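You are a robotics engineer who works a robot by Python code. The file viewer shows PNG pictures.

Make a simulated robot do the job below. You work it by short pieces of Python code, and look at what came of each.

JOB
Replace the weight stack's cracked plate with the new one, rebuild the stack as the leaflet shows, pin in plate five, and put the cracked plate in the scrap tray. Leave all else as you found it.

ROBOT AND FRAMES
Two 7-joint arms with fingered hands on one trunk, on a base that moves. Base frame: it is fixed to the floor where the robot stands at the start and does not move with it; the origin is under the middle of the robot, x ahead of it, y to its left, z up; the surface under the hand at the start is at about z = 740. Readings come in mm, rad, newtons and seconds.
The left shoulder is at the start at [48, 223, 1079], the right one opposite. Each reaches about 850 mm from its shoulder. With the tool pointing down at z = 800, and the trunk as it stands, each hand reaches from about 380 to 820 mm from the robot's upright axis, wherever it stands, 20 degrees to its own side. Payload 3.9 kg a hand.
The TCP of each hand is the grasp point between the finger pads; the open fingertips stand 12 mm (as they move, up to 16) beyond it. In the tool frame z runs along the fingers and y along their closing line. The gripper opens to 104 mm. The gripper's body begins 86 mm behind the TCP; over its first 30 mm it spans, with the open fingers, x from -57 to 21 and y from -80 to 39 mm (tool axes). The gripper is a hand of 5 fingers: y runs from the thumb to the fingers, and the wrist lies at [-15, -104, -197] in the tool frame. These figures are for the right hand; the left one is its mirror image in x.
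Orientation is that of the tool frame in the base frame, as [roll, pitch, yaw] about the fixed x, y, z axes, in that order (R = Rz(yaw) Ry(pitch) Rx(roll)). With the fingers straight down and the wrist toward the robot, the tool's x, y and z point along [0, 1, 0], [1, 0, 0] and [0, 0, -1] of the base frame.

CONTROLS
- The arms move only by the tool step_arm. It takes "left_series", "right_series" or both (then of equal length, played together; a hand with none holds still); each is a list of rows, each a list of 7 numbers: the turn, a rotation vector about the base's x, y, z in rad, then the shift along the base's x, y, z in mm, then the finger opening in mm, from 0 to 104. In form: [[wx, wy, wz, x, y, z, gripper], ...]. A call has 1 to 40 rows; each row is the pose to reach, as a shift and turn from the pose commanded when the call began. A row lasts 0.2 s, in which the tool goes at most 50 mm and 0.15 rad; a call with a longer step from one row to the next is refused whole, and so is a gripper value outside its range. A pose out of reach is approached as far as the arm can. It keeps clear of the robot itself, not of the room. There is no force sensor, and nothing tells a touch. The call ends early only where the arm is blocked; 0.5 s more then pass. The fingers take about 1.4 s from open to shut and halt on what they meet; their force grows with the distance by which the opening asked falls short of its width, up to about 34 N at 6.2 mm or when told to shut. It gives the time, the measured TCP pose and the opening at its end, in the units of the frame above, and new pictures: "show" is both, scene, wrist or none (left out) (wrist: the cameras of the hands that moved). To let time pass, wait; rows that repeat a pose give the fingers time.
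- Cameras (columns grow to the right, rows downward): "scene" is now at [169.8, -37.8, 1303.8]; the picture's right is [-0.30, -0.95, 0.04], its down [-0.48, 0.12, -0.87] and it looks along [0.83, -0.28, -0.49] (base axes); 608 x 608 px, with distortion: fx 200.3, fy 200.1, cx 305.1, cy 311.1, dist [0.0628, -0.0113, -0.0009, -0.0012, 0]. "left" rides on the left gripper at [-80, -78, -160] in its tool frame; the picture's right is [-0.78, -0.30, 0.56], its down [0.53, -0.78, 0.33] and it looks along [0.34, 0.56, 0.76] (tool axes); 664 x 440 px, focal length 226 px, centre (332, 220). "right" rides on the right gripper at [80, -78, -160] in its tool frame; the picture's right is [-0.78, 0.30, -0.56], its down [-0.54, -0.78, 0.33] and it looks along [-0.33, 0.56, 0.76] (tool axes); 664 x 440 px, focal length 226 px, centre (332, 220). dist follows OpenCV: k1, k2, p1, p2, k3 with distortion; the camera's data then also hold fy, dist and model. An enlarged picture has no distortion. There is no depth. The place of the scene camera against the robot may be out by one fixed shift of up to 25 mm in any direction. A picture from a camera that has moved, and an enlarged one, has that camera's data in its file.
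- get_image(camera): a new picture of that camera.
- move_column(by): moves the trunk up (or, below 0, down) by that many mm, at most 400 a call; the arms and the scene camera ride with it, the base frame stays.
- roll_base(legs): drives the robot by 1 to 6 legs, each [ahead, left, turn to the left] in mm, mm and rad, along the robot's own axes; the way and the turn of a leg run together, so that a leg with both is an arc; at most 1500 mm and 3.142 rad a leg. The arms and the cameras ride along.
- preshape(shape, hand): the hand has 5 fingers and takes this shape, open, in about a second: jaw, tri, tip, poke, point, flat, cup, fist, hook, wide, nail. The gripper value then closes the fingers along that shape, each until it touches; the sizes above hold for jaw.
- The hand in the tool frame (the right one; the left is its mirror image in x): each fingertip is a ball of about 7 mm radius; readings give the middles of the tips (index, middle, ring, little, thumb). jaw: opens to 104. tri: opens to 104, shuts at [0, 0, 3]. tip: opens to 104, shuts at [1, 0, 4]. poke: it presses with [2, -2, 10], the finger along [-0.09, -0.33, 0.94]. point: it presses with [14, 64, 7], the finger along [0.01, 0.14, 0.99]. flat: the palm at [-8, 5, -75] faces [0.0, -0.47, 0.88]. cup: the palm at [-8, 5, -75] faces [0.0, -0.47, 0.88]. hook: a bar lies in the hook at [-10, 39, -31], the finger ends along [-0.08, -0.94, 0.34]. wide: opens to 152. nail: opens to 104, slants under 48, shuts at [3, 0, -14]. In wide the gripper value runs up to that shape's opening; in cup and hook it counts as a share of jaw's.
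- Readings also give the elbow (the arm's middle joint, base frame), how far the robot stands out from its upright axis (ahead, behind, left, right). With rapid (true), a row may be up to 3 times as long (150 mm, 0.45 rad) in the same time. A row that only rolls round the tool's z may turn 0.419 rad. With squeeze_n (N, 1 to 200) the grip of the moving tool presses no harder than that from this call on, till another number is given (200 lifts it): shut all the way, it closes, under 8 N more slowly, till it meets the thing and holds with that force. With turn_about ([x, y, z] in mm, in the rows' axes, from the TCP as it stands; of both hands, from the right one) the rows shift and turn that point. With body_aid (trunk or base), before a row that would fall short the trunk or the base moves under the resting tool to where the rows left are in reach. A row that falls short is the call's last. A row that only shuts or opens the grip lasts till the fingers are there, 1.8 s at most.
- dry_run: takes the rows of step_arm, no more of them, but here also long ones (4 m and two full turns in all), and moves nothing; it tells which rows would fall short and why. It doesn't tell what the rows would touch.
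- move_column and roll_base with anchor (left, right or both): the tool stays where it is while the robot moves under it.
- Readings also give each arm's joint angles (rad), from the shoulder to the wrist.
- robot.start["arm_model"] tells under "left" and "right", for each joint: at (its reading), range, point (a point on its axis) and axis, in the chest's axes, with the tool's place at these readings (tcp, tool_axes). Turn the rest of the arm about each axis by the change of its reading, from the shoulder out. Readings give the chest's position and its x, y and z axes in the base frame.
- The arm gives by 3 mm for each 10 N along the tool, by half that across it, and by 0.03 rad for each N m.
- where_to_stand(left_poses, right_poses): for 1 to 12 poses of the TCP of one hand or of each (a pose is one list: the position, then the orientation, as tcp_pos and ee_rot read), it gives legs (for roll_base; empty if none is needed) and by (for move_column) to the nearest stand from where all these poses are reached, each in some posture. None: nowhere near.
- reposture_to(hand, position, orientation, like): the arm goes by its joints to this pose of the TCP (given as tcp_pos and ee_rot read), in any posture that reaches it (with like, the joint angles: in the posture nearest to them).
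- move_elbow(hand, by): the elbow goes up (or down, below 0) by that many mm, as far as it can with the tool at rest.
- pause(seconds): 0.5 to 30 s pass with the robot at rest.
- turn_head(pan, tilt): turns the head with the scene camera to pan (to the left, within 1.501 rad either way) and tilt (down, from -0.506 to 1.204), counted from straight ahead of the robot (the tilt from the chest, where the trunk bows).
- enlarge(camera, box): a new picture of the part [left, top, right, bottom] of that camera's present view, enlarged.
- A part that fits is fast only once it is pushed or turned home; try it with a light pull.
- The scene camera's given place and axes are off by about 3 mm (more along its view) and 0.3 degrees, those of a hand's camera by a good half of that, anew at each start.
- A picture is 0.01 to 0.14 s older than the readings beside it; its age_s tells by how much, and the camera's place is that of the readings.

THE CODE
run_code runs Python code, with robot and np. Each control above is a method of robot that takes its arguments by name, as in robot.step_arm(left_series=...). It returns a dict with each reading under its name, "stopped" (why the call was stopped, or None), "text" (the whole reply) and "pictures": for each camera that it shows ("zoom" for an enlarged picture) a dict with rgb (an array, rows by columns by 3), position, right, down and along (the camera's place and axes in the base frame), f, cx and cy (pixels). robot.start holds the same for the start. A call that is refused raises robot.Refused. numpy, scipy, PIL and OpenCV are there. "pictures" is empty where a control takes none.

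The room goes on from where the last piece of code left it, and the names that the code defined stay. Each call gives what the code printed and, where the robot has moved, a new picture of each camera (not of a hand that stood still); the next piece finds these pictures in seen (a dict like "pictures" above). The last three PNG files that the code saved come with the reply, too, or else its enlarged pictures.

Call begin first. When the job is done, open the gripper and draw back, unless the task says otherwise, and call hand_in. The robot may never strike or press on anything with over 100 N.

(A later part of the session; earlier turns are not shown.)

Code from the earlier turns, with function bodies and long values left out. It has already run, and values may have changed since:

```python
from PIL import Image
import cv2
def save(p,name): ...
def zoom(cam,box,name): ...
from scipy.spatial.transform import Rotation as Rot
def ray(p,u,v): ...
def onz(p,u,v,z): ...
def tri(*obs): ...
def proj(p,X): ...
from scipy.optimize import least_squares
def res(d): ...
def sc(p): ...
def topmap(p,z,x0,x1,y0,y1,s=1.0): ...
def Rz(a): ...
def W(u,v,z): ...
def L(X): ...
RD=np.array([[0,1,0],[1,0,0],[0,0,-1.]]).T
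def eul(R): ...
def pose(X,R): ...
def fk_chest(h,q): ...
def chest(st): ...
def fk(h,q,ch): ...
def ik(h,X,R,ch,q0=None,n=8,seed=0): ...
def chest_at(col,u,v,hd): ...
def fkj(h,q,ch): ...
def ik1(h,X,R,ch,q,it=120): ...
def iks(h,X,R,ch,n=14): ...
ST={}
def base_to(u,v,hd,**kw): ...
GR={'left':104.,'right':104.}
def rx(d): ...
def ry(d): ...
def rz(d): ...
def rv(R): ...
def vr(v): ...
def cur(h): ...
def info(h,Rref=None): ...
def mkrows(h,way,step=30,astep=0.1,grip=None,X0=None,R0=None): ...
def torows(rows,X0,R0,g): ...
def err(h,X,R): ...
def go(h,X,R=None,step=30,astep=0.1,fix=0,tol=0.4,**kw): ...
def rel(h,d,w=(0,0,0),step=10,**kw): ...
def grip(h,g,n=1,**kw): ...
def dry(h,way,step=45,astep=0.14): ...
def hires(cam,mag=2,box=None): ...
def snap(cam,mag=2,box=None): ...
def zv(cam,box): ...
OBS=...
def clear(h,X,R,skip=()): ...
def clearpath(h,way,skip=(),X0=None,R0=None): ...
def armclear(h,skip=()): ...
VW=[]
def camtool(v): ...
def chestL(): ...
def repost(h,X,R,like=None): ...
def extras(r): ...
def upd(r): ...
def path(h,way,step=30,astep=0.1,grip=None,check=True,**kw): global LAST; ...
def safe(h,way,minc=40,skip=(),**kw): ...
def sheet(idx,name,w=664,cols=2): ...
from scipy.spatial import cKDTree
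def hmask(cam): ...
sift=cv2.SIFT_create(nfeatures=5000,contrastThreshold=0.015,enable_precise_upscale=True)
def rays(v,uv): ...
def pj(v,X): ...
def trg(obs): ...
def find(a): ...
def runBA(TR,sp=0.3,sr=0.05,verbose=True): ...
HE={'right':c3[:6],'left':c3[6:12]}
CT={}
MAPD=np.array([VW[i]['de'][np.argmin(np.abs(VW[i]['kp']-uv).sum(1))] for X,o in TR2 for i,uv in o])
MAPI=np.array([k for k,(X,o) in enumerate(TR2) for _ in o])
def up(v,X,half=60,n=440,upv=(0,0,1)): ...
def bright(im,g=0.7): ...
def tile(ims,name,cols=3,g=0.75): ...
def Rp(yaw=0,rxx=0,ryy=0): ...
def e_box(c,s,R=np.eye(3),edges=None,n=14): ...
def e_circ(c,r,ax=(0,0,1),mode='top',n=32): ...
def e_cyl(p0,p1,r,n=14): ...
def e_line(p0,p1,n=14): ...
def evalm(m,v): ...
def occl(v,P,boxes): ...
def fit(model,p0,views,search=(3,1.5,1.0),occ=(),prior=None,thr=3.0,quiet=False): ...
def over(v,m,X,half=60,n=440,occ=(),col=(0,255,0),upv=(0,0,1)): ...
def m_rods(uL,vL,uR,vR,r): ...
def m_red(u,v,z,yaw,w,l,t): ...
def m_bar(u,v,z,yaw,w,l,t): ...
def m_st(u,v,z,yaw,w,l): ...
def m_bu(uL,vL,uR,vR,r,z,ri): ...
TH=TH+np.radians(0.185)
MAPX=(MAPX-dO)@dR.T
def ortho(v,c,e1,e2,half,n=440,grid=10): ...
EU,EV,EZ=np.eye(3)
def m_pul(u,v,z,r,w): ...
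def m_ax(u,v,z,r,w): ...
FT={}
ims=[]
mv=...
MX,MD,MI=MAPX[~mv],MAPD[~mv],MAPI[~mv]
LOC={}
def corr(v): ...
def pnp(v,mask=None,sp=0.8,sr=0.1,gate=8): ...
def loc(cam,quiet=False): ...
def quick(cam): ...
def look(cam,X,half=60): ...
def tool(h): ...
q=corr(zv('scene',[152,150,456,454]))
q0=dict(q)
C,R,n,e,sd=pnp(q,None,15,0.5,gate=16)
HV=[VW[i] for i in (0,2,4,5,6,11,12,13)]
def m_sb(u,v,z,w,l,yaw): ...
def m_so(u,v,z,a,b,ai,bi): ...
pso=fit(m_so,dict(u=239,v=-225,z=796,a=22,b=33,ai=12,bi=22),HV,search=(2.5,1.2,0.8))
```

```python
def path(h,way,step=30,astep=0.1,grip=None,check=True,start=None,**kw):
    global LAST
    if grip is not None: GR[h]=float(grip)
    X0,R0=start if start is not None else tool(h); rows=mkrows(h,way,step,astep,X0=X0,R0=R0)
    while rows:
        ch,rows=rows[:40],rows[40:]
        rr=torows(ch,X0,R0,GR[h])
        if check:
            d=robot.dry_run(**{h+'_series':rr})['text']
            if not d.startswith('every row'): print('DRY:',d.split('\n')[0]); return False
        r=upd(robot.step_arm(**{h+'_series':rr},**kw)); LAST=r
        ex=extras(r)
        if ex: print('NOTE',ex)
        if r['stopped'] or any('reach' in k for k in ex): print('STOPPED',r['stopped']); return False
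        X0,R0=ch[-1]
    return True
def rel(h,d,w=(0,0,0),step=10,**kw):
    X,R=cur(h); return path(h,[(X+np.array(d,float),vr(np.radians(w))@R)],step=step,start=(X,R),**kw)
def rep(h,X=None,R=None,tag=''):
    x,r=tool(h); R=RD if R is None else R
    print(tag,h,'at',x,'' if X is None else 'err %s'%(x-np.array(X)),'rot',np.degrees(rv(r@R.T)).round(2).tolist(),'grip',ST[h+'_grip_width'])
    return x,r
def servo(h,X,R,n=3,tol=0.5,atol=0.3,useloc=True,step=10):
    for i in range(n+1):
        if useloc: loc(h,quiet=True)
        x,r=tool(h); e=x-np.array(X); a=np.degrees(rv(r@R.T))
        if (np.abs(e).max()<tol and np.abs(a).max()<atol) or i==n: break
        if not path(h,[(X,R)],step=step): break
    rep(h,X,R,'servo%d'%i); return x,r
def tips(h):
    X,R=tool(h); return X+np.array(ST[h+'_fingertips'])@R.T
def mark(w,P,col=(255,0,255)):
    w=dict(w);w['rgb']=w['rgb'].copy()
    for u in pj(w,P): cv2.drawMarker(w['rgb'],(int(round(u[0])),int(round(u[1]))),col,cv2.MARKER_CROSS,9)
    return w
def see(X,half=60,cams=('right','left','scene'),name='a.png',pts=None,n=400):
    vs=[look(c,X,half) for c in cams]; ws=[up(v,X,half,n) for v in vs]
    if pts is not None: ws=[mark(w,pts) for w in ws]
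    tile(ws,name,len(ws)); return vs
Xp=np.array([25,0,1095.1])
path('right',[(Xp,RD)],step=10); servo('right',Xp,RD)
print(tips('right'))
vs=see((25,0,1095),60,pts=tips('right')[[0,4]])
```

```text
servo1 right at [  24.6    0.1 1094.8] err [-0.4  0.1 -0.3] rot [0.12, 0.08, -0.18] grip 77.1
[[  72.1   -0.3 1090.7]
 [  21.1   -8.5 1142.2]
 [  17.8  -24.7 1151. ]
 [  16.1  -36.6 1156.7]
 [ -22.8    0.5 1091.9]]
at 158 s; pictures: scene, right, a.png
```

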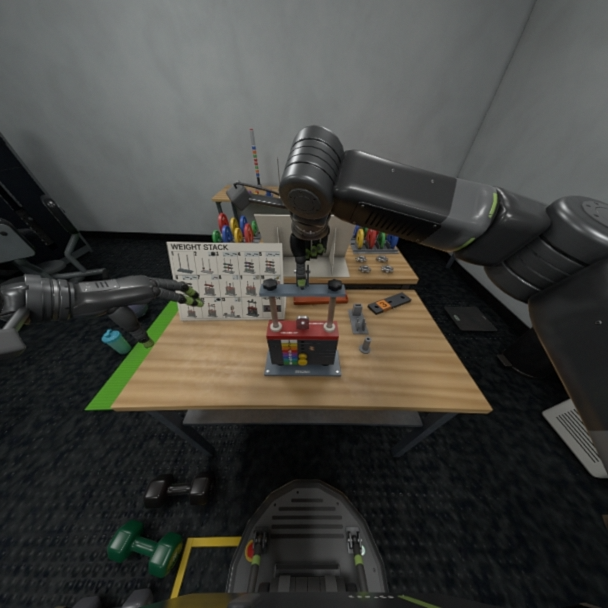

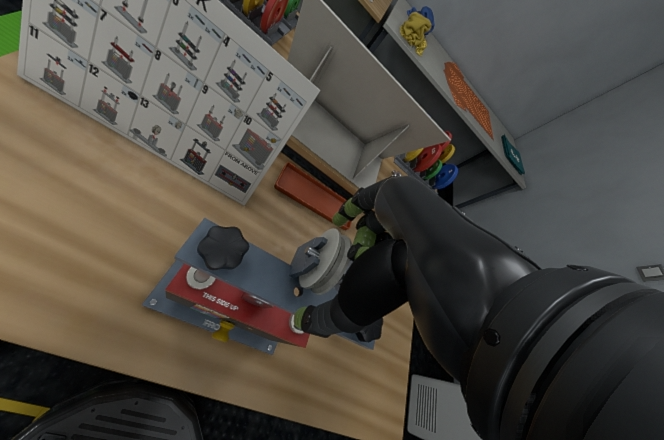

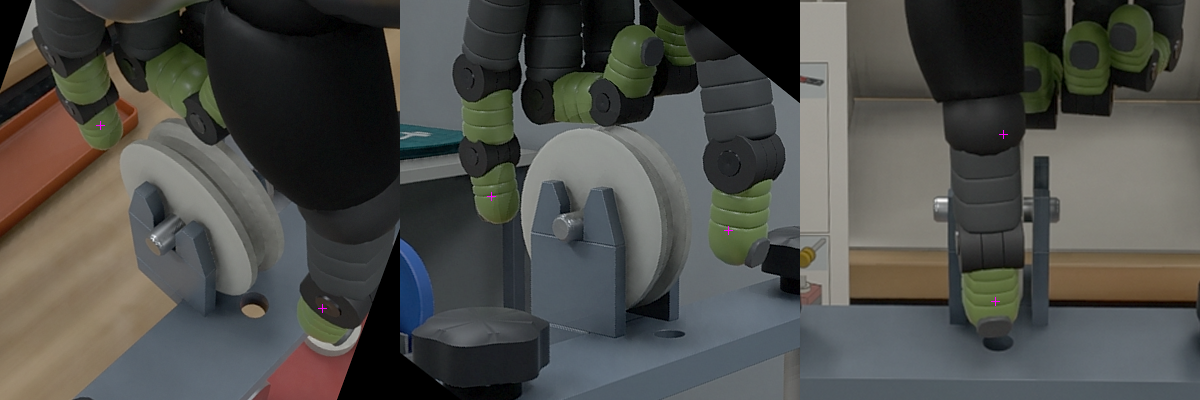

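```python
rel('right',(0.3,0,2))
print(grip('right',0,squeeze_n=10)); loc('right',True); Xg,Rg=rep('right',tag='gripped'); print(tips('right')[[0,4]])
rel('right',(0,0,5),step=2.5); rep('right')
rel('right',(0,0,35),step=5); loc('right',True);loc('left',True); x,r=rep('right')
vs=see(x,55)
pp=fit(m_pul,dict(u=25,v=0,z=x[2]-5.5,r=27.84,w=14.6),vs[:2],prior=dict(r=0.01,w=0.01))
```

```text
49.7
gripped right at [  24.9    0.4 1097. ]  rot [0.14, 0.06, -0.21] grip 49.7
[[  56.7    0.5 1093.4]
 [  -8.4    0.4 1093.7]]
 right at [  25.     1.2 1102. ]  rot [0.14, 0.08, -0.16] grip 49.7
 right at [  23.8    1.  1136.5]  rot [0.14, 0.1, -0.2] grip 49.7
{'u': 23.07, 'v': 0.57, 'z': 1130.12, 'r': 27.84, 'w': 14.6} n 79 med 0.11 inl 0.99
at 163 s; pictures: scene, right, a.png
```

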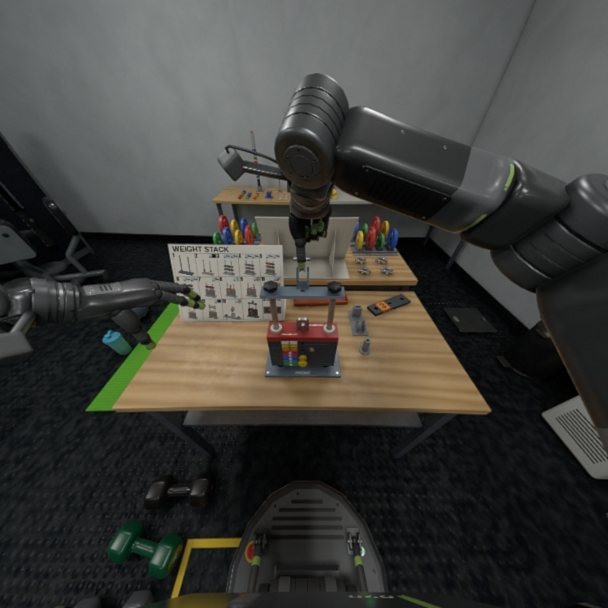

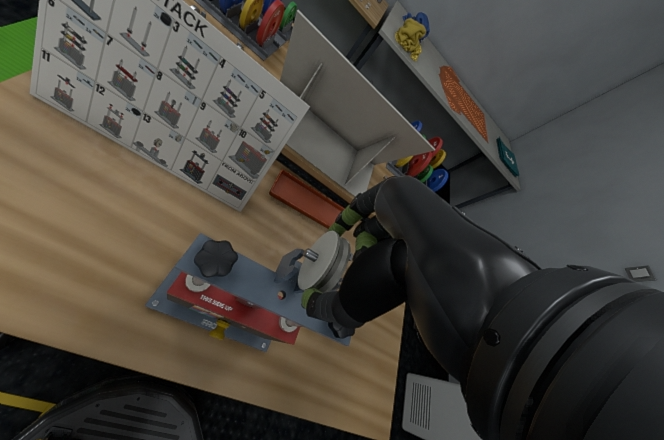

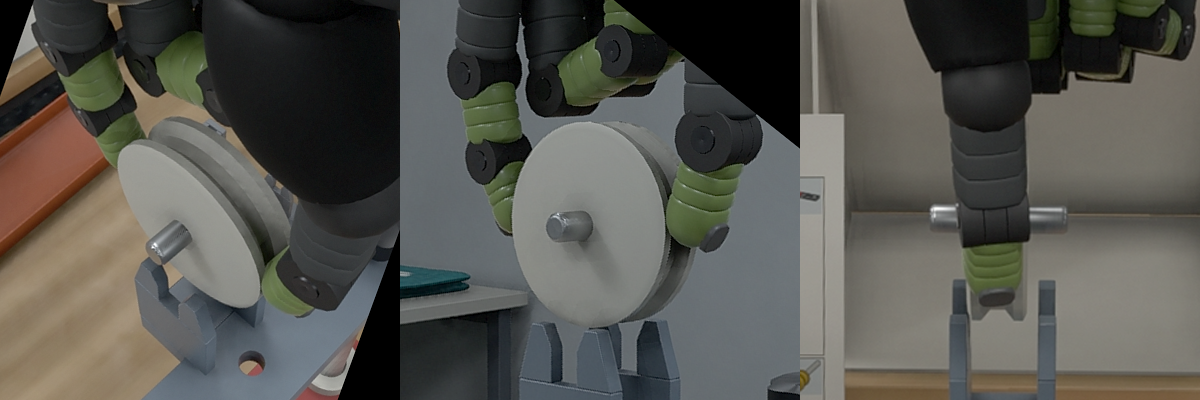

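```python
offP=np.array([-0.7,-0.4,-6.4])
Xc=np.array([160.2,-225,776.5])-offP
way=[((25,0,1175),RD),((Xc[0],Xc[1],1150),RD),((Xc[0],Xc[1],835),RD)]
print(clearpath('right',way[1:],X0=np.array([25,0,1175.]),R0=RD,skip=('holder',)))
path('right',way,step=25); info('right'); print(armclear('right'))
x,r=servo('right',(Xc[0],Xc[1],830),RD)
vs=see(x+(0,0,-25),60,cams=('right','scene'),n=500)
pp=fit(m_pul,dict(u=x[0]-.7,v=x[1]-.4,z=x[2]-6.4,r=27.84,w=14.6),vs[:1],prior=dict(r=0.01,w=0.01,v=0.3))
```

```text
(23, 'pulley', 16)
right pos [ 160.5 -224.7  834.6] rot [-0.3 -0.2  0.2] grip 49.3 elbow [-194. -409. 1084.] q [1.35, 0.59, -1.5, 1.25, 0.9, -0.94, 0.85] t 168.4
(89, 'bar')
servo3 right at [ 162.  -224.5  831. ] err [1.1 0.1 1. ] rot [-0.02, 0.23, -0.22] grip 49.3
{'u': 160.72, 'v': -224.62, 'z': 825.29, 'r': 27.84, 'w': 14.6} n 40 med 0.05 inl 1.00
at 170 s; pictures: scene, right, a.png
```

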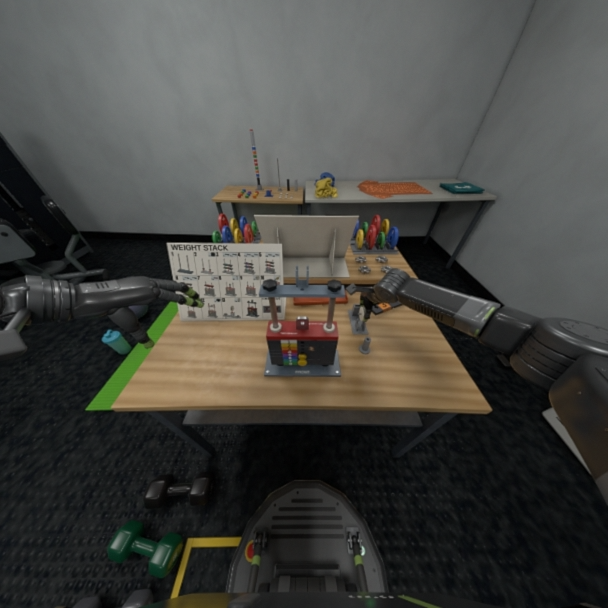

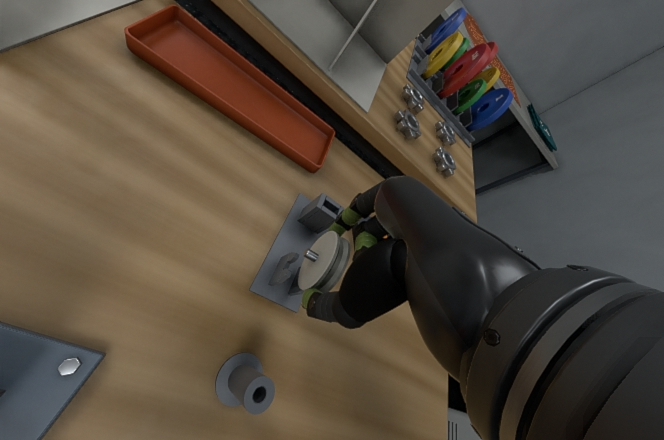

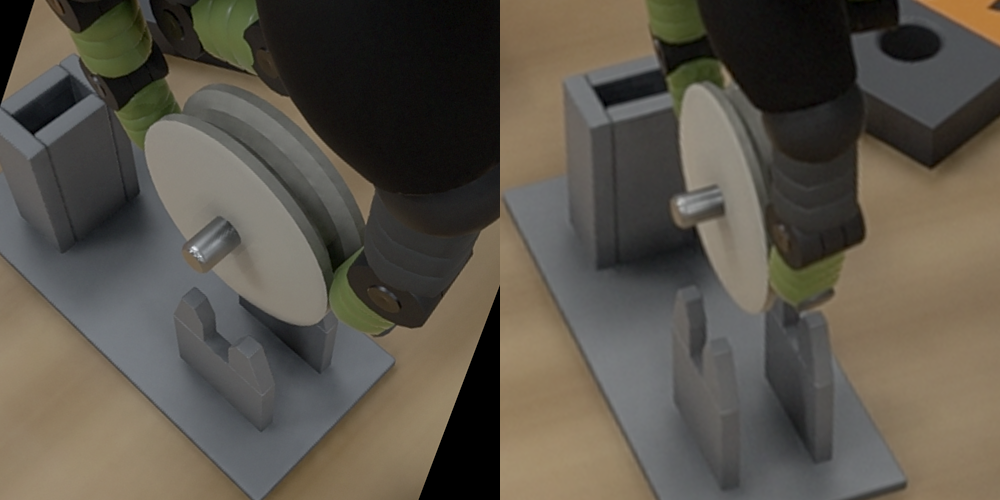

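```python
def m_ck(u,v,z,a,s,t): return [e_box((u,v+s,(z+744)/2),(a,t,z-744),edges=lambda a,b,c:not(c==-1 and b==-1))]
pk=fit(m_ck,dict(u=160,v=-225,z=773,a=33,s=12.5,t=5),vs+[VW[13],VW[12],VW[5]],prior=dict(s=0.01),search=(2,1))
Image.fromarray(bright(np.hstack([ortho(vs[0],(160,-210,775),-EU,EZ,25,330,5),over(vs[1],m_ck(**pk),(160,-225,770),35,330)['rgb']]))).save('a.png')
```

```text
{'u': 160.52, 'v': -224.66, 'z': 772.11, 'a': 34.38, 's': 12.5, 't': 4.64} n 500 med 0.21 inl 0.77
at 170 s; pictures: a.png
```

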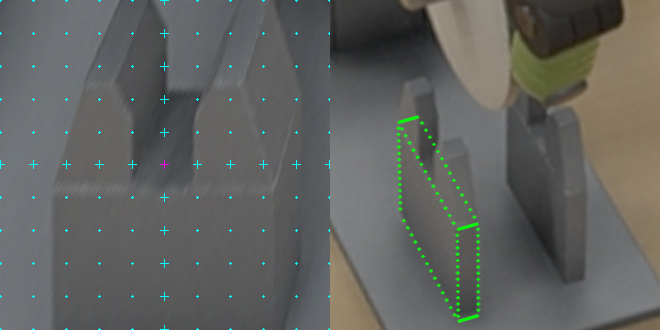

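```python
rel('right',(-0.3,0,-30),step=8); rep('right')
rel('right',(0,0,-19.3),step=4); Xpul,Rpul=rep('right')
print(grip('right',76))
v1=look('right',(160,-225,776),50)
rel('right',(0,0,70),step=15)
vs=see((160,-225,776),50,cams=('right','scene'))
pp=fit(m_pul,dict(u=160,v=-225,z=775.5,r=27.84,w=14.6),vs+[v1],prior=dict(r=0.01,w=0.01))
```

```text
right at [ 161.6 -224.4  801.4]  rot [0.01, 0.28, -0.26] grip 49.3
 right at [ 162.3 -224.   781.9]  rot [0.04, 0.14, -0.17] grip 49.3
76.1
{'u': 160.5, 'v': -224.9, 'z': 776.37, 'r': 27.84, 'w': 14.6} n 97 med 0.25 inl 0.72
at 176 s; pictures: scene, right, a.png
```

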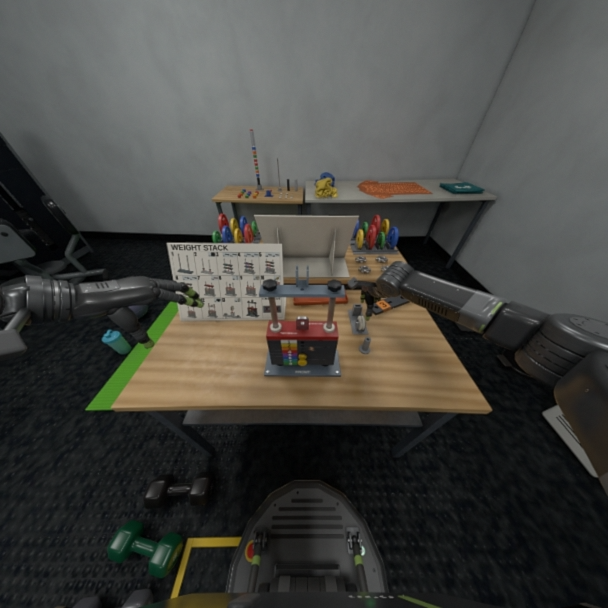

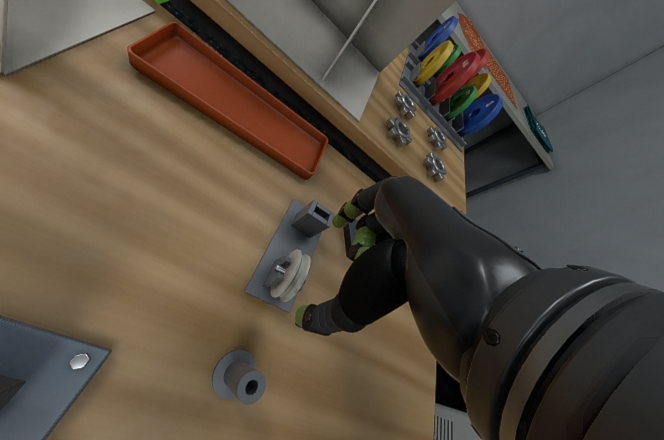

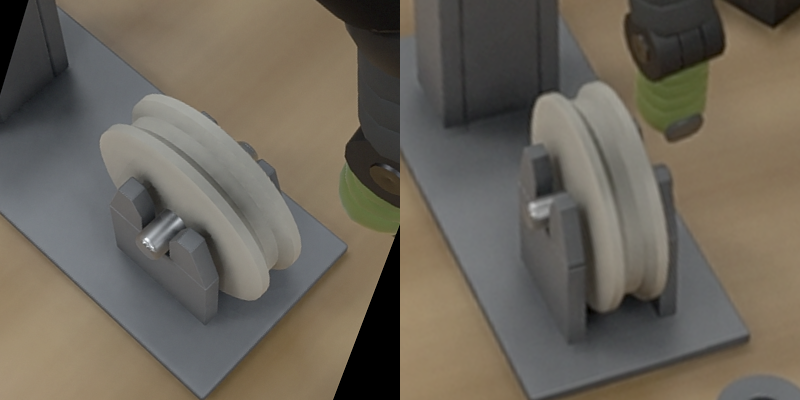

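```python
del OBS['pulley']; OBS['fork']=((8,42),(-15,15),(1050,1104)); OBS['holder']=((130,270),(-255,-195),(740,805))
RK=rz(30)@RD
path('right',[((150,-225,1150),RD)],step=35)
upd(robot.preshape(shape='tri',hand='right')); grip('right',58)
path('right',[((0,-75,1130),RK)],step=30)
XK=np.array([0,-75,1076.2])
path('right',[(XK+(0,0,20),RK)],step=12); servo('right',XK+(0,0,20),RK,n=1)
path('right',[(XK,RK)],step=7); servo('right',XK,RK,n=2)
print(grip('right',0,squeeze_n=10)); loc('right',True); rep('right',XK,RK); print(tips('right')[[0,1,4]])
a=[up(look(c,(0,-75,1070),35),(0,-75,1070),35,400) for c in('right','left','scene')]
rel('right',(0,0,3),step=1.5); loc('right',True); rep('right',XK,RK)
b=[up(look(c,(0,-75,1070),35),(0,-75,1070),35,400) for c in('right','left','scene')]
tile(a+b,'a.png',3,0.55)
print({k:v for k,v in LAST.items() if 'allow' in k})
```

```text
servo1 right at [  -0.2  -74.9 1096.3] err [-0.2  0.1  0.1] rot [-0.11, -0.2, 0.05] grip 58.3
servo2 right at [   0.3  -75.2 1075.7] err [ 0.3 -0.2 -0.5] rot [-0.19, -0.06, 0.07] grip 58.3
26.1
 right at [   0.9  -75.2 1075.7] err [ 0.9 -0.2 -0.5] rot [-0.21, -0.14, 0.05] grip 26.1
[[  13.8  -57.  1072. ]
 [  22.8  -72.7 1071.7]
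 [ -18.6  -85.4 1072.6]]
 right at [   0.9  -75.4 1076.5] err [ 0.9 -0.4  0.3] rot [-0.27, 0.04, 0.06] grip 25.0
{"right joints allow a turn about the tool's z of": [2.793, -2.269]}
at 190 s; pictures: scene, right, a.png
```

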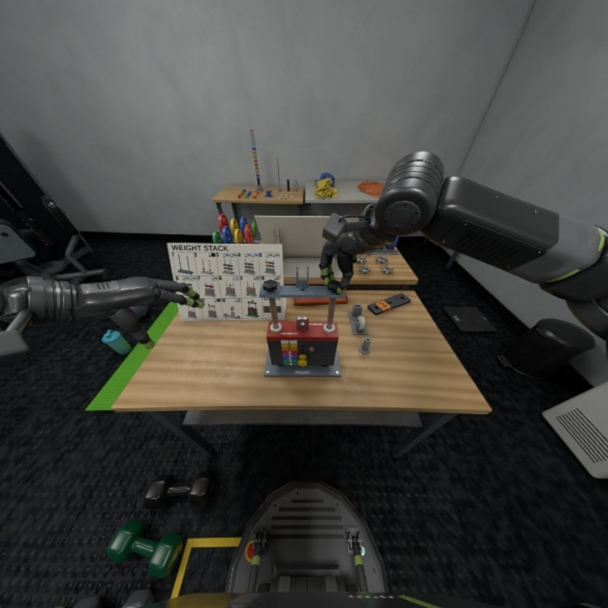

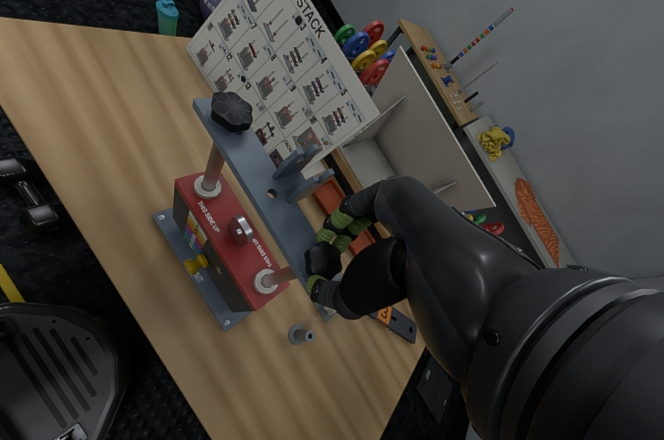

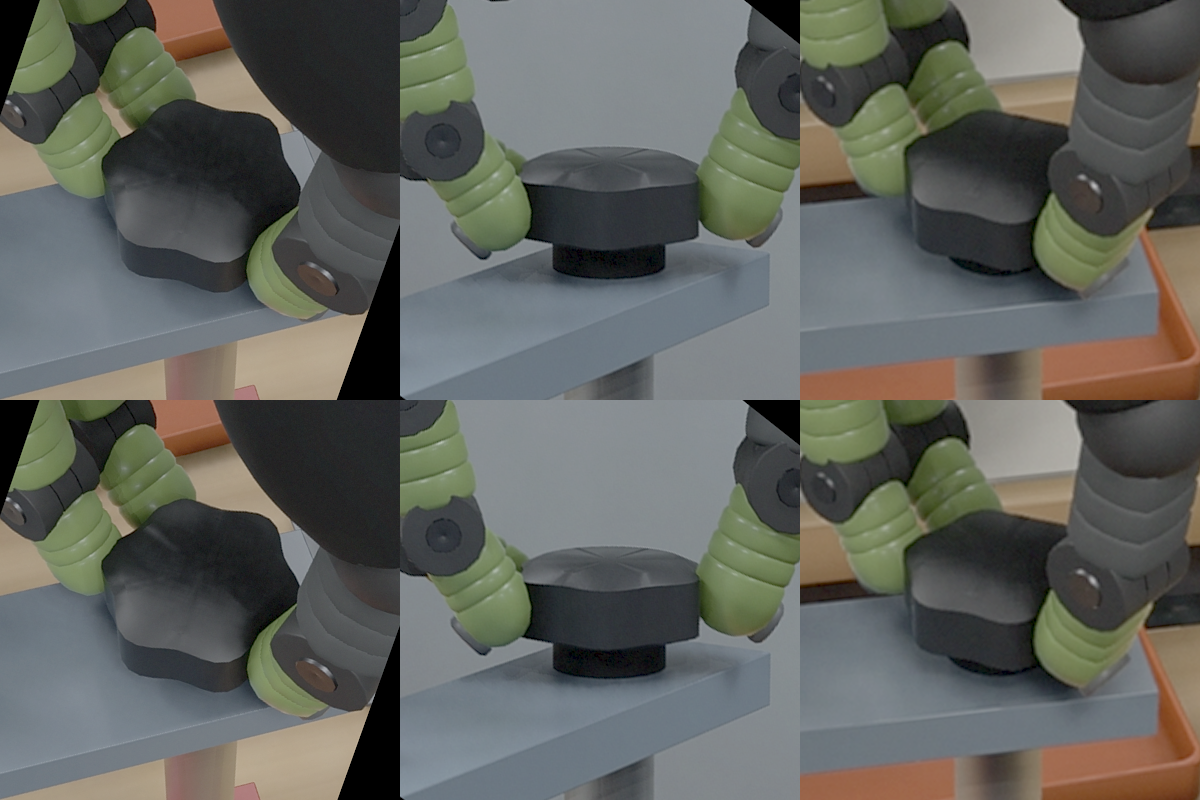

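```python
rel('right',(0,0,-2.5),step=1.5)
grip('right',0,squeeze_n=18)
rel('right',(0,0,0),w=(0,0,30),astep=0.07); loc('right',True); rep('right',XK,rz(60)@RD); print(np.array(ST['right_fingertips'])[[0,1,4]].tolist())
b=[up(look(c,(0,-75,1070),35),(0,-75,1070),35,400) for c in('right','left','scene')]
tile(b,'a.png',3,0.55)
```

```text
right at [   0.8  -74.9 1076.6] err [0.8 0.1 0.4] rot [-0.16, -0.1, -0.07] grip 22.9
[[9.1, 19.4, 3.7], [-9.0, 19.3, 3.7], [1.4, -21.1, 2.7]]
at 193 s; pictures: scene, right, a.png
```

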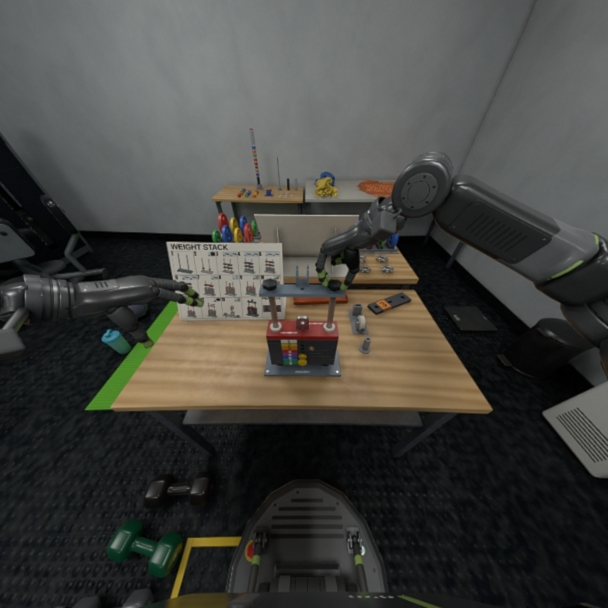

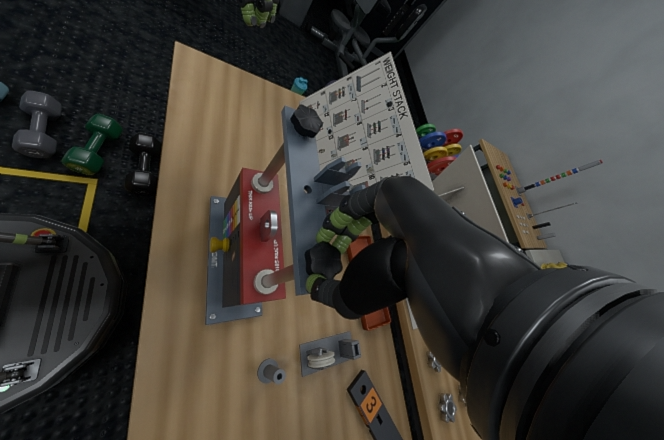

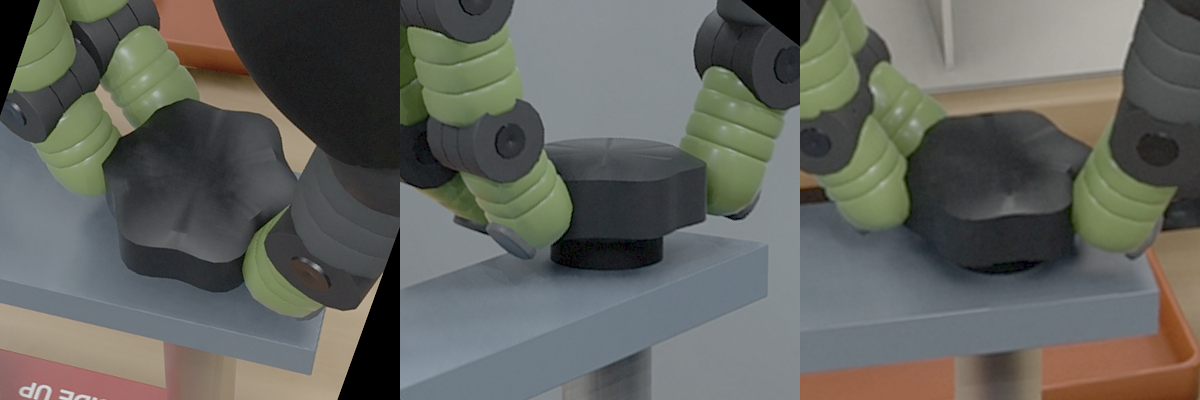

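```python
def m_knob(u,v,z0): return [e_circ((u,v,z0),10,mode='near',n=40)]
def kview(v0,name='a.png',cams=('right','left','scene')):
    loc('left',True)
    vs=[look(c,(0,v0,1072),35) for c in cams]
    dl=vs[1]['C']-np.array([0,v0,0]); e=np.cross([0,0,1],dl); e/=np.linalg.norm(e)
    tile([up(vs[0],(0,v0,1072),35,400),ortho(vs[1],(0,v0,1070),e,EZ,25,400,5),up(vs[2],(0,v0,1072),35,400)],name,3,0.55); return vs
for yaw in (90,120,150):
    if not rel('right',(0,0,0.5),w=(0,0,30),astep=0.1): break
    rep('right',XK,rz(yaw)@RD); info('right',rz(yaw)@RD)
loc('right',True); rep('right',XK,rz(150)@RD)
vs=kview(-75)
```

```text
right at [   0.6  -75.1 1077.1] err [ 0.6 -0.1  0.9] rot [-0.03, -0.29, 0.26] grip 22.6
right pos [   0.7  -74.9 1077.3] rot [ 0.  -0.3  0.2] grip 22.6 elbow [-172. -391. 1154.] q [1.6, 0.52, -1.14, 1.45, 1.87, -1.45, -0.6] t 194.6
 right at [  -0.3  -75.2 1076.7] err [-0.3 -0.2  0.5] rot [0.2, -0.02, 0.32] grip 22.4
right pos [   0.   -75.5 1077.3] rot [ 0.2 -0.1  0.3] grip 22.4 elbow [-152. -335. 1161.] q [1.61, 0.36, -1.11, 1.15, 2.0, -1.75, -1.15] t 196.1
 right at [  -0.1  -75.3 1077.4] err [-0.1 -0.3  1.2] rot [0.19, 0.11, 0.07] grip 22.2
right pos [  -0.2  -75.6 1077.7] rot [ 0.2  0.1 -0.1] grip 22.2 elbow [-146. -286. 1197.] q [1.74, 0.19, -1.34, 0.85, 2.17, -2.0, -1.71] t 197.7
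 right at [  -0.1  -74.9 1077.2] err [-0.1  0.1  1. ] rot [0.2, 0.15, 0.2] grip 22.2
at 198 s; pictures: scene, right, a.png
```

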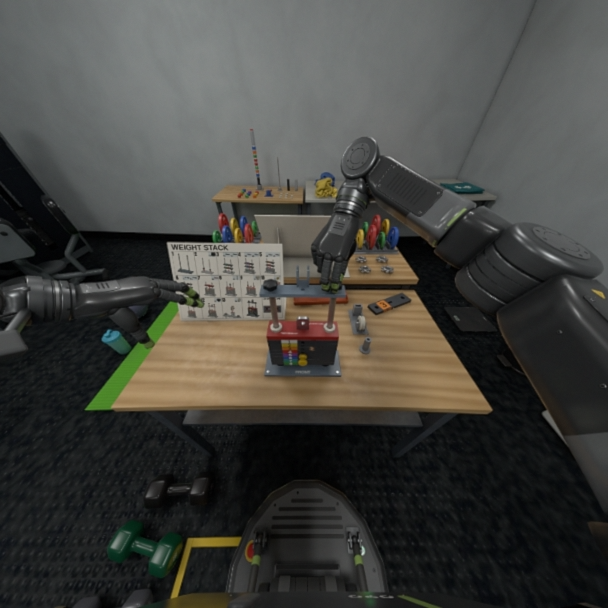

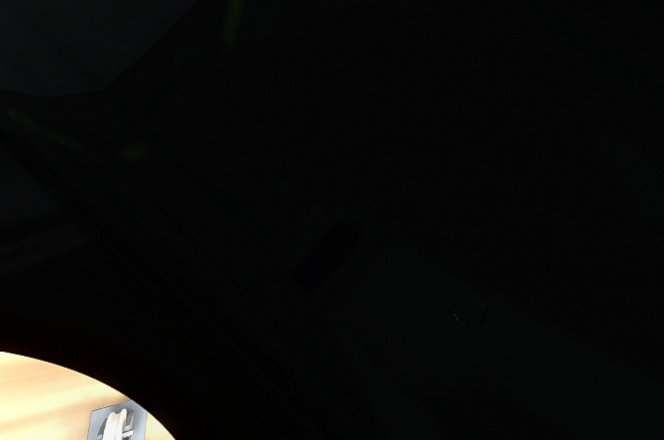

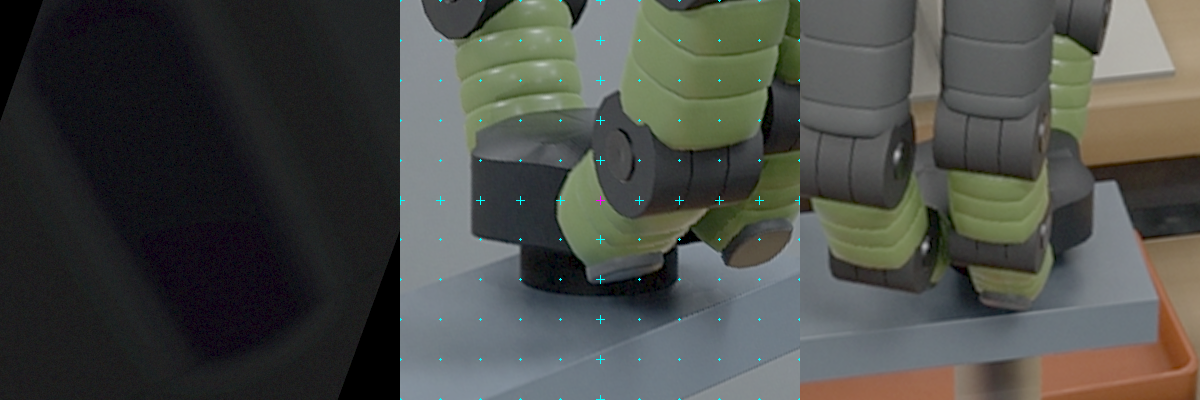

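```python
rel('right',(0,0,2.5),step=1.5); rep('right',XK,rz(150)@RD)
rel('right',(0,0,-3),step=1.5); rep('right',XK,rz(150)@RD)
grip('right',52)
path('right',[(XK+(0,0,0.7),rz(a)@RD) for a in (90,30,-30)],astep=0.14); info('right',rz(-30)@RD)
servo('right',XK+(0,0,0.7),rz(-30)@RD,n=2)
vs=kview(-75)
```

```text
right at [   0.   -75.3 1077.6] err [ 0.  -0.3  1.4] rot [0.09, 0.17, -0.05] grip 22.2
 right at [  -0.1  -75.4 1077.4] err [-0.1 -0.4  1.2] rot [0.17, 0.1, -0.04] grip 22.2
right pos [   1.1  -75.1 1077.9] rot [-0.1  0.4  0. ] grip 51.8 elbow [-199. -317. 1334.] q [2.24, 0.28, -1.94, 1.72, 1.52, -1.52, 1.88] t 206.6
servo2 right at [   0.6  -75.1 1077.2] err [ 0.6 -0.1  0.3] rot [0.22, -0.14, 0.08] grip 51.8
at 207 s; pictures: scene, right, a.png
```

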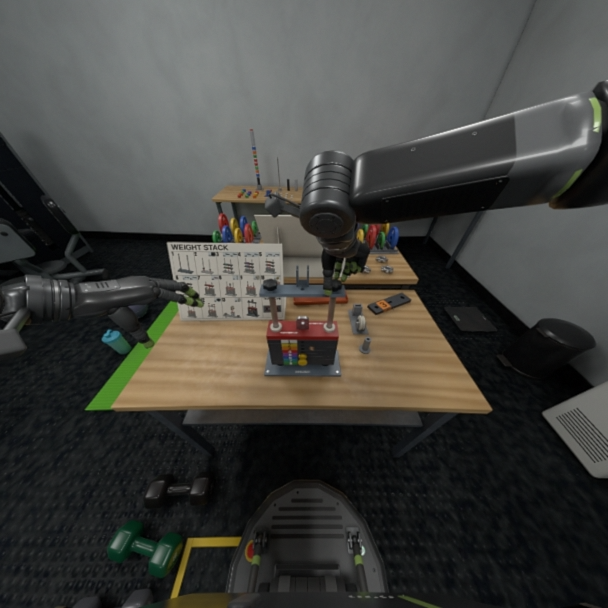

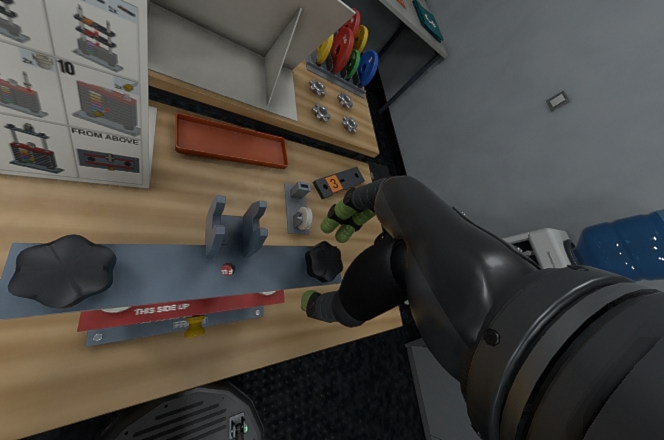

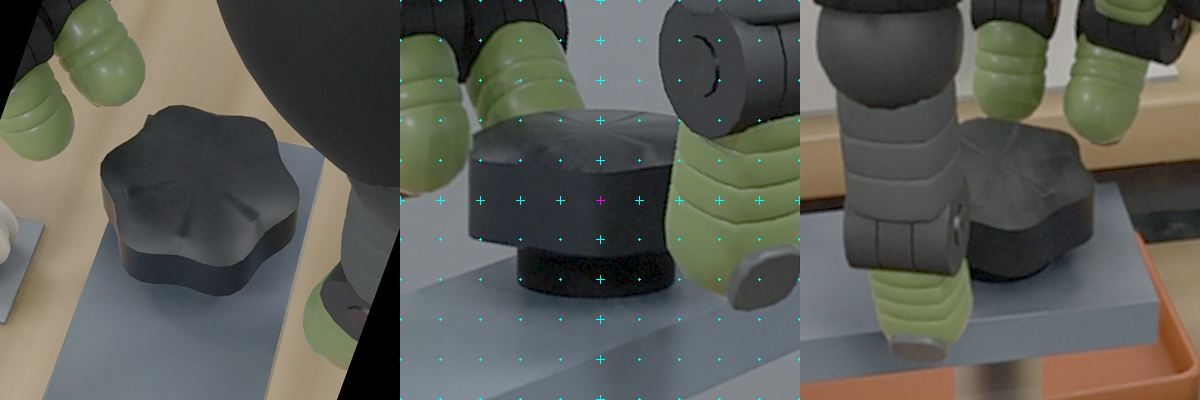

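```python
def e_lobe(c,r0,a,phi,mode,n=72):
    t=np.arange(n)*2*np.pi/n; r=r0+a*np.cos(6*(t-np.radians(phi))); dr=-6*a*np.sin(6*(t-np.radians(phi)))
    E=np.c_[np.cos(t),np.sin(t),0*t];Tn=np.c_[-np.sin(t),np.cos(t),0*t]; P=np.array(c)+r[:,None]*E; T=dr[:,None]*E+r[:,None]*Tn; T/=np.linalg.norm(T,axis=1,keepdims=True)
    def f(v):
        near=((v['C']-P)*E).sum(1)>0.3*np.linalg.norm((v['C']-P)[:,:2],axis=1)
        return P,T,(np.ones(n,bool) if mode=='top' and v['C'][2]>c[2]+30 else near)
    return f
def m_kn0(u,v,zt,zb,r0,a,phi): return [e_lobe((u,v,zt),r0,a,phi,'top'),e_lobe((u,v,zb),r0,a,phi,'near')]
k0=fit(m_kn0,dict(u=0,v=-75,zt=1077.5,zb=1067,r0=16.4,a=1.2,phi=0),[VW[i] for i in (0,3,7,9,10,11,14,16,17,18)],search=(1.5,1,0.7))
k1=fit(m_kn0,dict(u=0,v=75,zt=1077.5,zb=1067,r0=16.4,a=1.2,phi=0),[VW[i] for i in (1,3,7,9,10,14,16,17,18,19,20)],search=(1.5,1,0.7))
def m_kn(u,v,z,phi): return [e_lobe((u,v,z+k0['zt']-1060),k0['r0'],k0['a'],phi,'top'),e_lobe((u,v,z+k0['zb']-1060),k0['r0'],k0['a'],phi,'near')]
k=fit(m_kn,dict(u=0,v=-75,z=1060.5,phi=0),vs[:2],search=(1.5,1,0.7),prior=dict(u=0.2,v=0.2))
tile([over(v,m_kn(**k),(0,-75,1070),30,330) for v in vs],'a.png',3,0.55)
```

```text
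{'u': -0.04, 'v': -74.92, 'zt': 1077.17, 'zb': 1067.36, 'r0': 16.21, 'a': 1.03, 'phi': 0.2} n 894 med 0.20 inl 0.82
{'u': -0.0, 'v': 74.87, 'zt': 1077.13, 'zb': 1067.27, 'r0': 16.19, 'a': 1.06, 'phi': -0.02} n 1001 med 0.13 inl 0.87
{'u': 0.34, 'v': -75.3, 'z': 1059.66, 'phi': 2.56} n 176 med 0.13 inl 0.91
at 207 s; pictures: a.png
```

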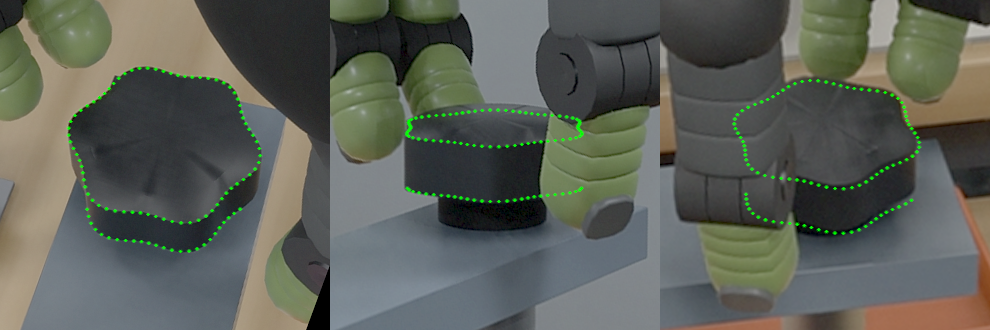

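```python
lp=MAPX[(MAPX[:,0]>200)&(MAPX[:,0]<400)&(MAPX[:,1]>60)&(MAPX[:,1]<520)&(MAPX[:,2]>745)]
A=np.c_[np.ones(len(lp)),lp[:,1],lp[:,2]-740]; w=np.ones(len(lp))
for _ in range(5):
    co=np.linalg.lstsq(A*w[:,None],lp[:,0]*w,rcond=None)[0]; w=1/(1+np.abs(A@co-lp[:,0]))
print(co,lp.min(0),lp.max(0))
def LP(v,z): return np.array([co[0]+co[1]*v+co[2]*(z-740),v,z])
safe('left',[((0,330,1000),rz(0)@ry(-20)@RD),((90,450,870),rz(10)@ry(-25)@RD)],minc=40); info('left')
e2=np.array([co[2],0,1]);e2/=np.linalg.norm(e2)
v=corr(snap('left',4,[300,60,664,400]))
Image.fromarray(bright(ortho(v,LP(360,860),-EV,e2,150,1100,0))).save('a.png')
```

```text
[203.6  -0.    0.6] [200.5  68.1 745.3] [ 348.6  488.7 1003.2]
left pos [ 88.5 446.7 871.2] rot [  2.5 -24.7   9.6] grip 103.4 elbow [-366.  506. 1101.] q [1.08, 1.25, -1.36, 1.6, 0.3, -0.52, 1.29] t 211.4
at 211 s; pictures: scene, left, a.png
```

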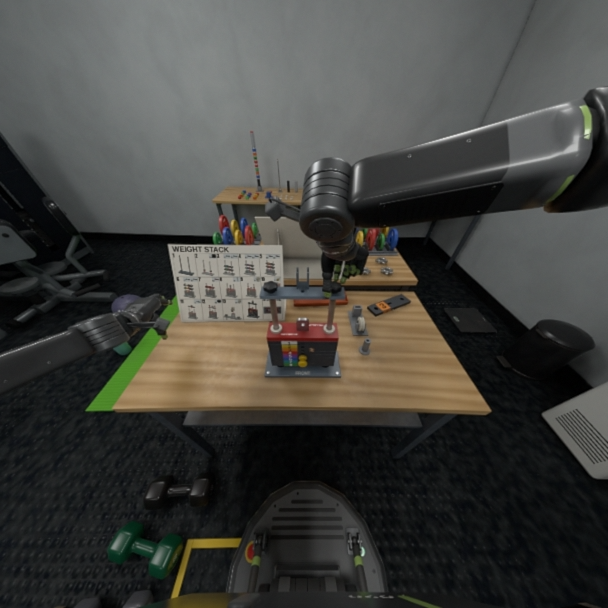

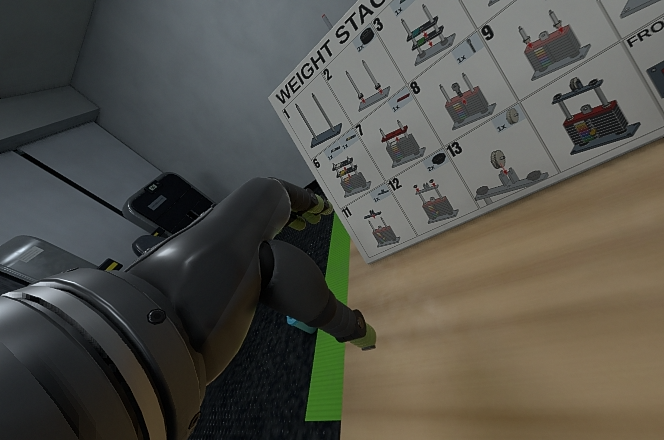

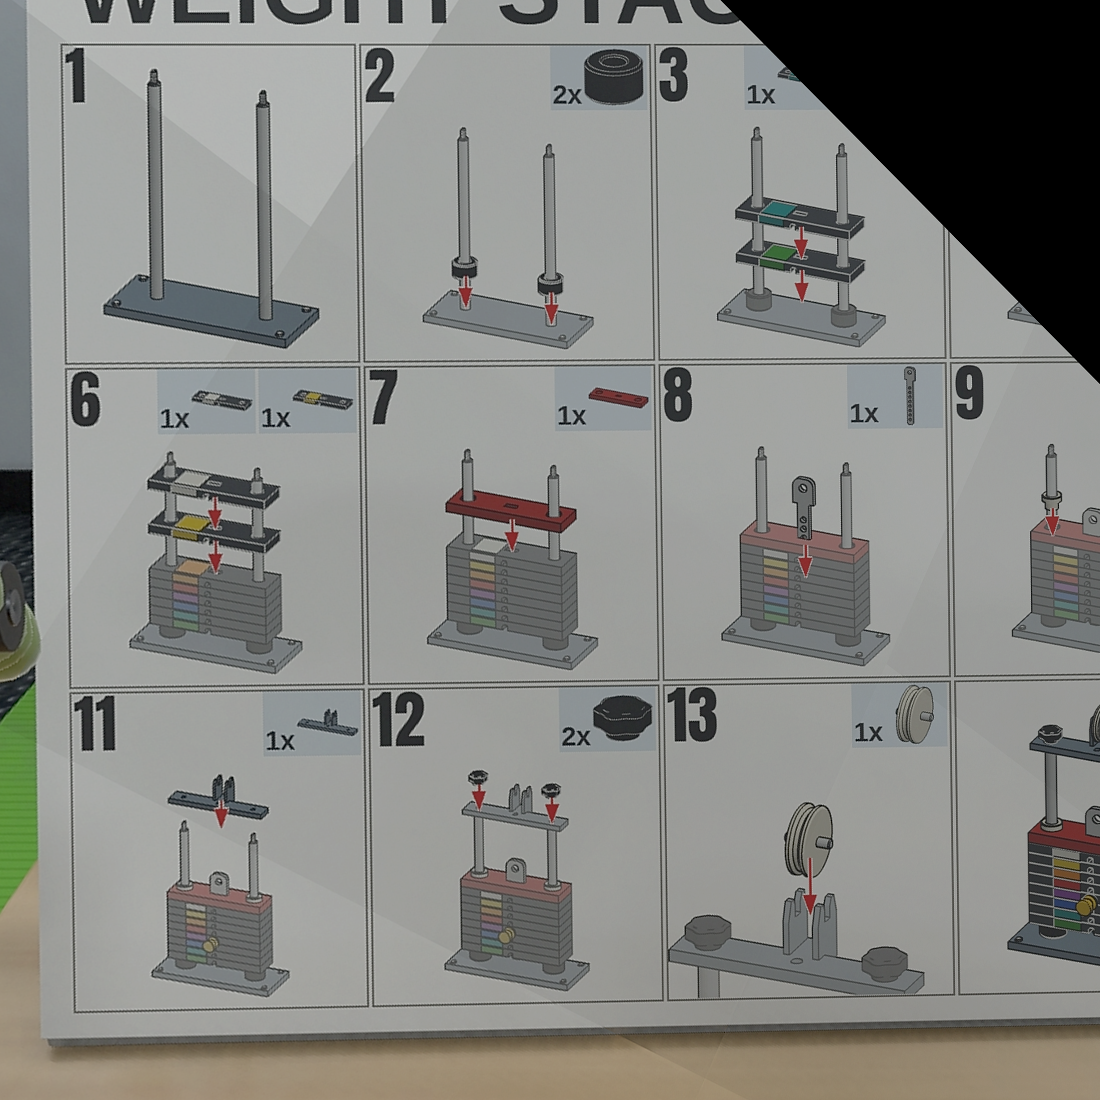

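```python
OBS['leaflet']=((200,370),(60,500),(740,1020))
OBSL=((-70,250,1020),rz(-50)@ry(-25)@RD)
safe('left',[((0,330,1000),rz(0)@ry(-20)@RD),OBSL],minc=25)
def kmeas(v0,z=1060.3,phi=0,show=True):
    loc('left',True); loc('right',True); vs=[look(c,(0,v0,1068),40) for c in('right','left')]
    def mb(z): return [e_box((0,0,z-4.8),(35.7,199.6,9.6))]
    b=fit(mb,dict(z=1060.15),vs[1:],search=(1.5,0.8),quiet=True)
    k=fit(m_kn,dict(u=0,v=v0,z=z,phi=phi),vs,search=(1.5,1,0.7),prior=dict(u=0.1,v=0.1),quiet=True)
    print('knob',{a:round(x,2) for a,x in k.items()},'bar z %.2f'%b['z'],'gap %.2f'%(k['z']-b['z']+0.15))
    if show: tile([over(v,m_kn(**k),(0,v0,1070),30,330) for v in vs]+[up(vs[1],(0,v0,1070),30,330)],'a.png',3,0.55)
    return k
def stroke(X,a0,a1,dz=0,sq=15,back=True,z2=None):
    servo('right',X,rz(a0)@RD,n=1,tol=0.7,useloc=False)
    grip('right',0,squeeze_n=sq); x,r=tool('right')
    n=int(abs(a1-a0)//30)
    ok=path('right',[(x+(0,0,dz*(i+1)/n),rz((a1-a0)*(i+1)/n)@r) for i in range(n)],astep=0.13,start=(x,r)); rep('right',X,rz(a1)@RD,'turned')
    if back:
        grip('right',52); path('right',[(X if z2 is None else (X[0],X[1],z2),rz(a)@RD) for a in np.linspace(a1,a0,4)[1:]],astep=0.14)
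    return ok
k=kmeas(-75,show=False)
for i in range(3): stroke(XK+(0,0,0.5),-30,90,dz=1.0)
k=kmeas(-75,phi=3)
```

```text
knob {'u': 0.14, 'v': -75.07, 'z': 1059.47, 'phi': 2.28} bar z 1059.02 gap 0.60
servo0 right at [  -0.2  -74.5 1076.9] err [-0.2  0.5  0.2] rot [0.12, -0.03, 0.03] grip 51.8
turned right at [  -0.1  -74.1 1078.3] err [-0.1  0.9  1.6] rot [-0.19, 0.15, 0.29] grip 24.1
servo1 right at [   0.9  -74.3 1076. ] err [ 0.9  0.7 -0.7] rot [-0.14, -0.01, 0.03] grip 52.0
turned right at [   1.6  -74.6 1076.3] err [ 1.6  0.4 -0.4] rot [0.07, 0.2, 0.02] grip 24.3
servo1 right at [   0.6  -76.4 1076.5] err [ 0.6 -1.4 -0.2] rot [0.18, 0.13, -0.07] grip 52.2
turned right at [   2.3  -75.4 1076.5] err [ 2.3 -0.4 -0.2] rot [-0.06, -0.02, 0.25] grip 25.3
knob {'u': 0.34, 'v': -75.31, 'z': 1060.69, 'phi': -0.13} bar z 1058.93 gap 1.91
at 251 s; pictures: scene, left, a.png
```

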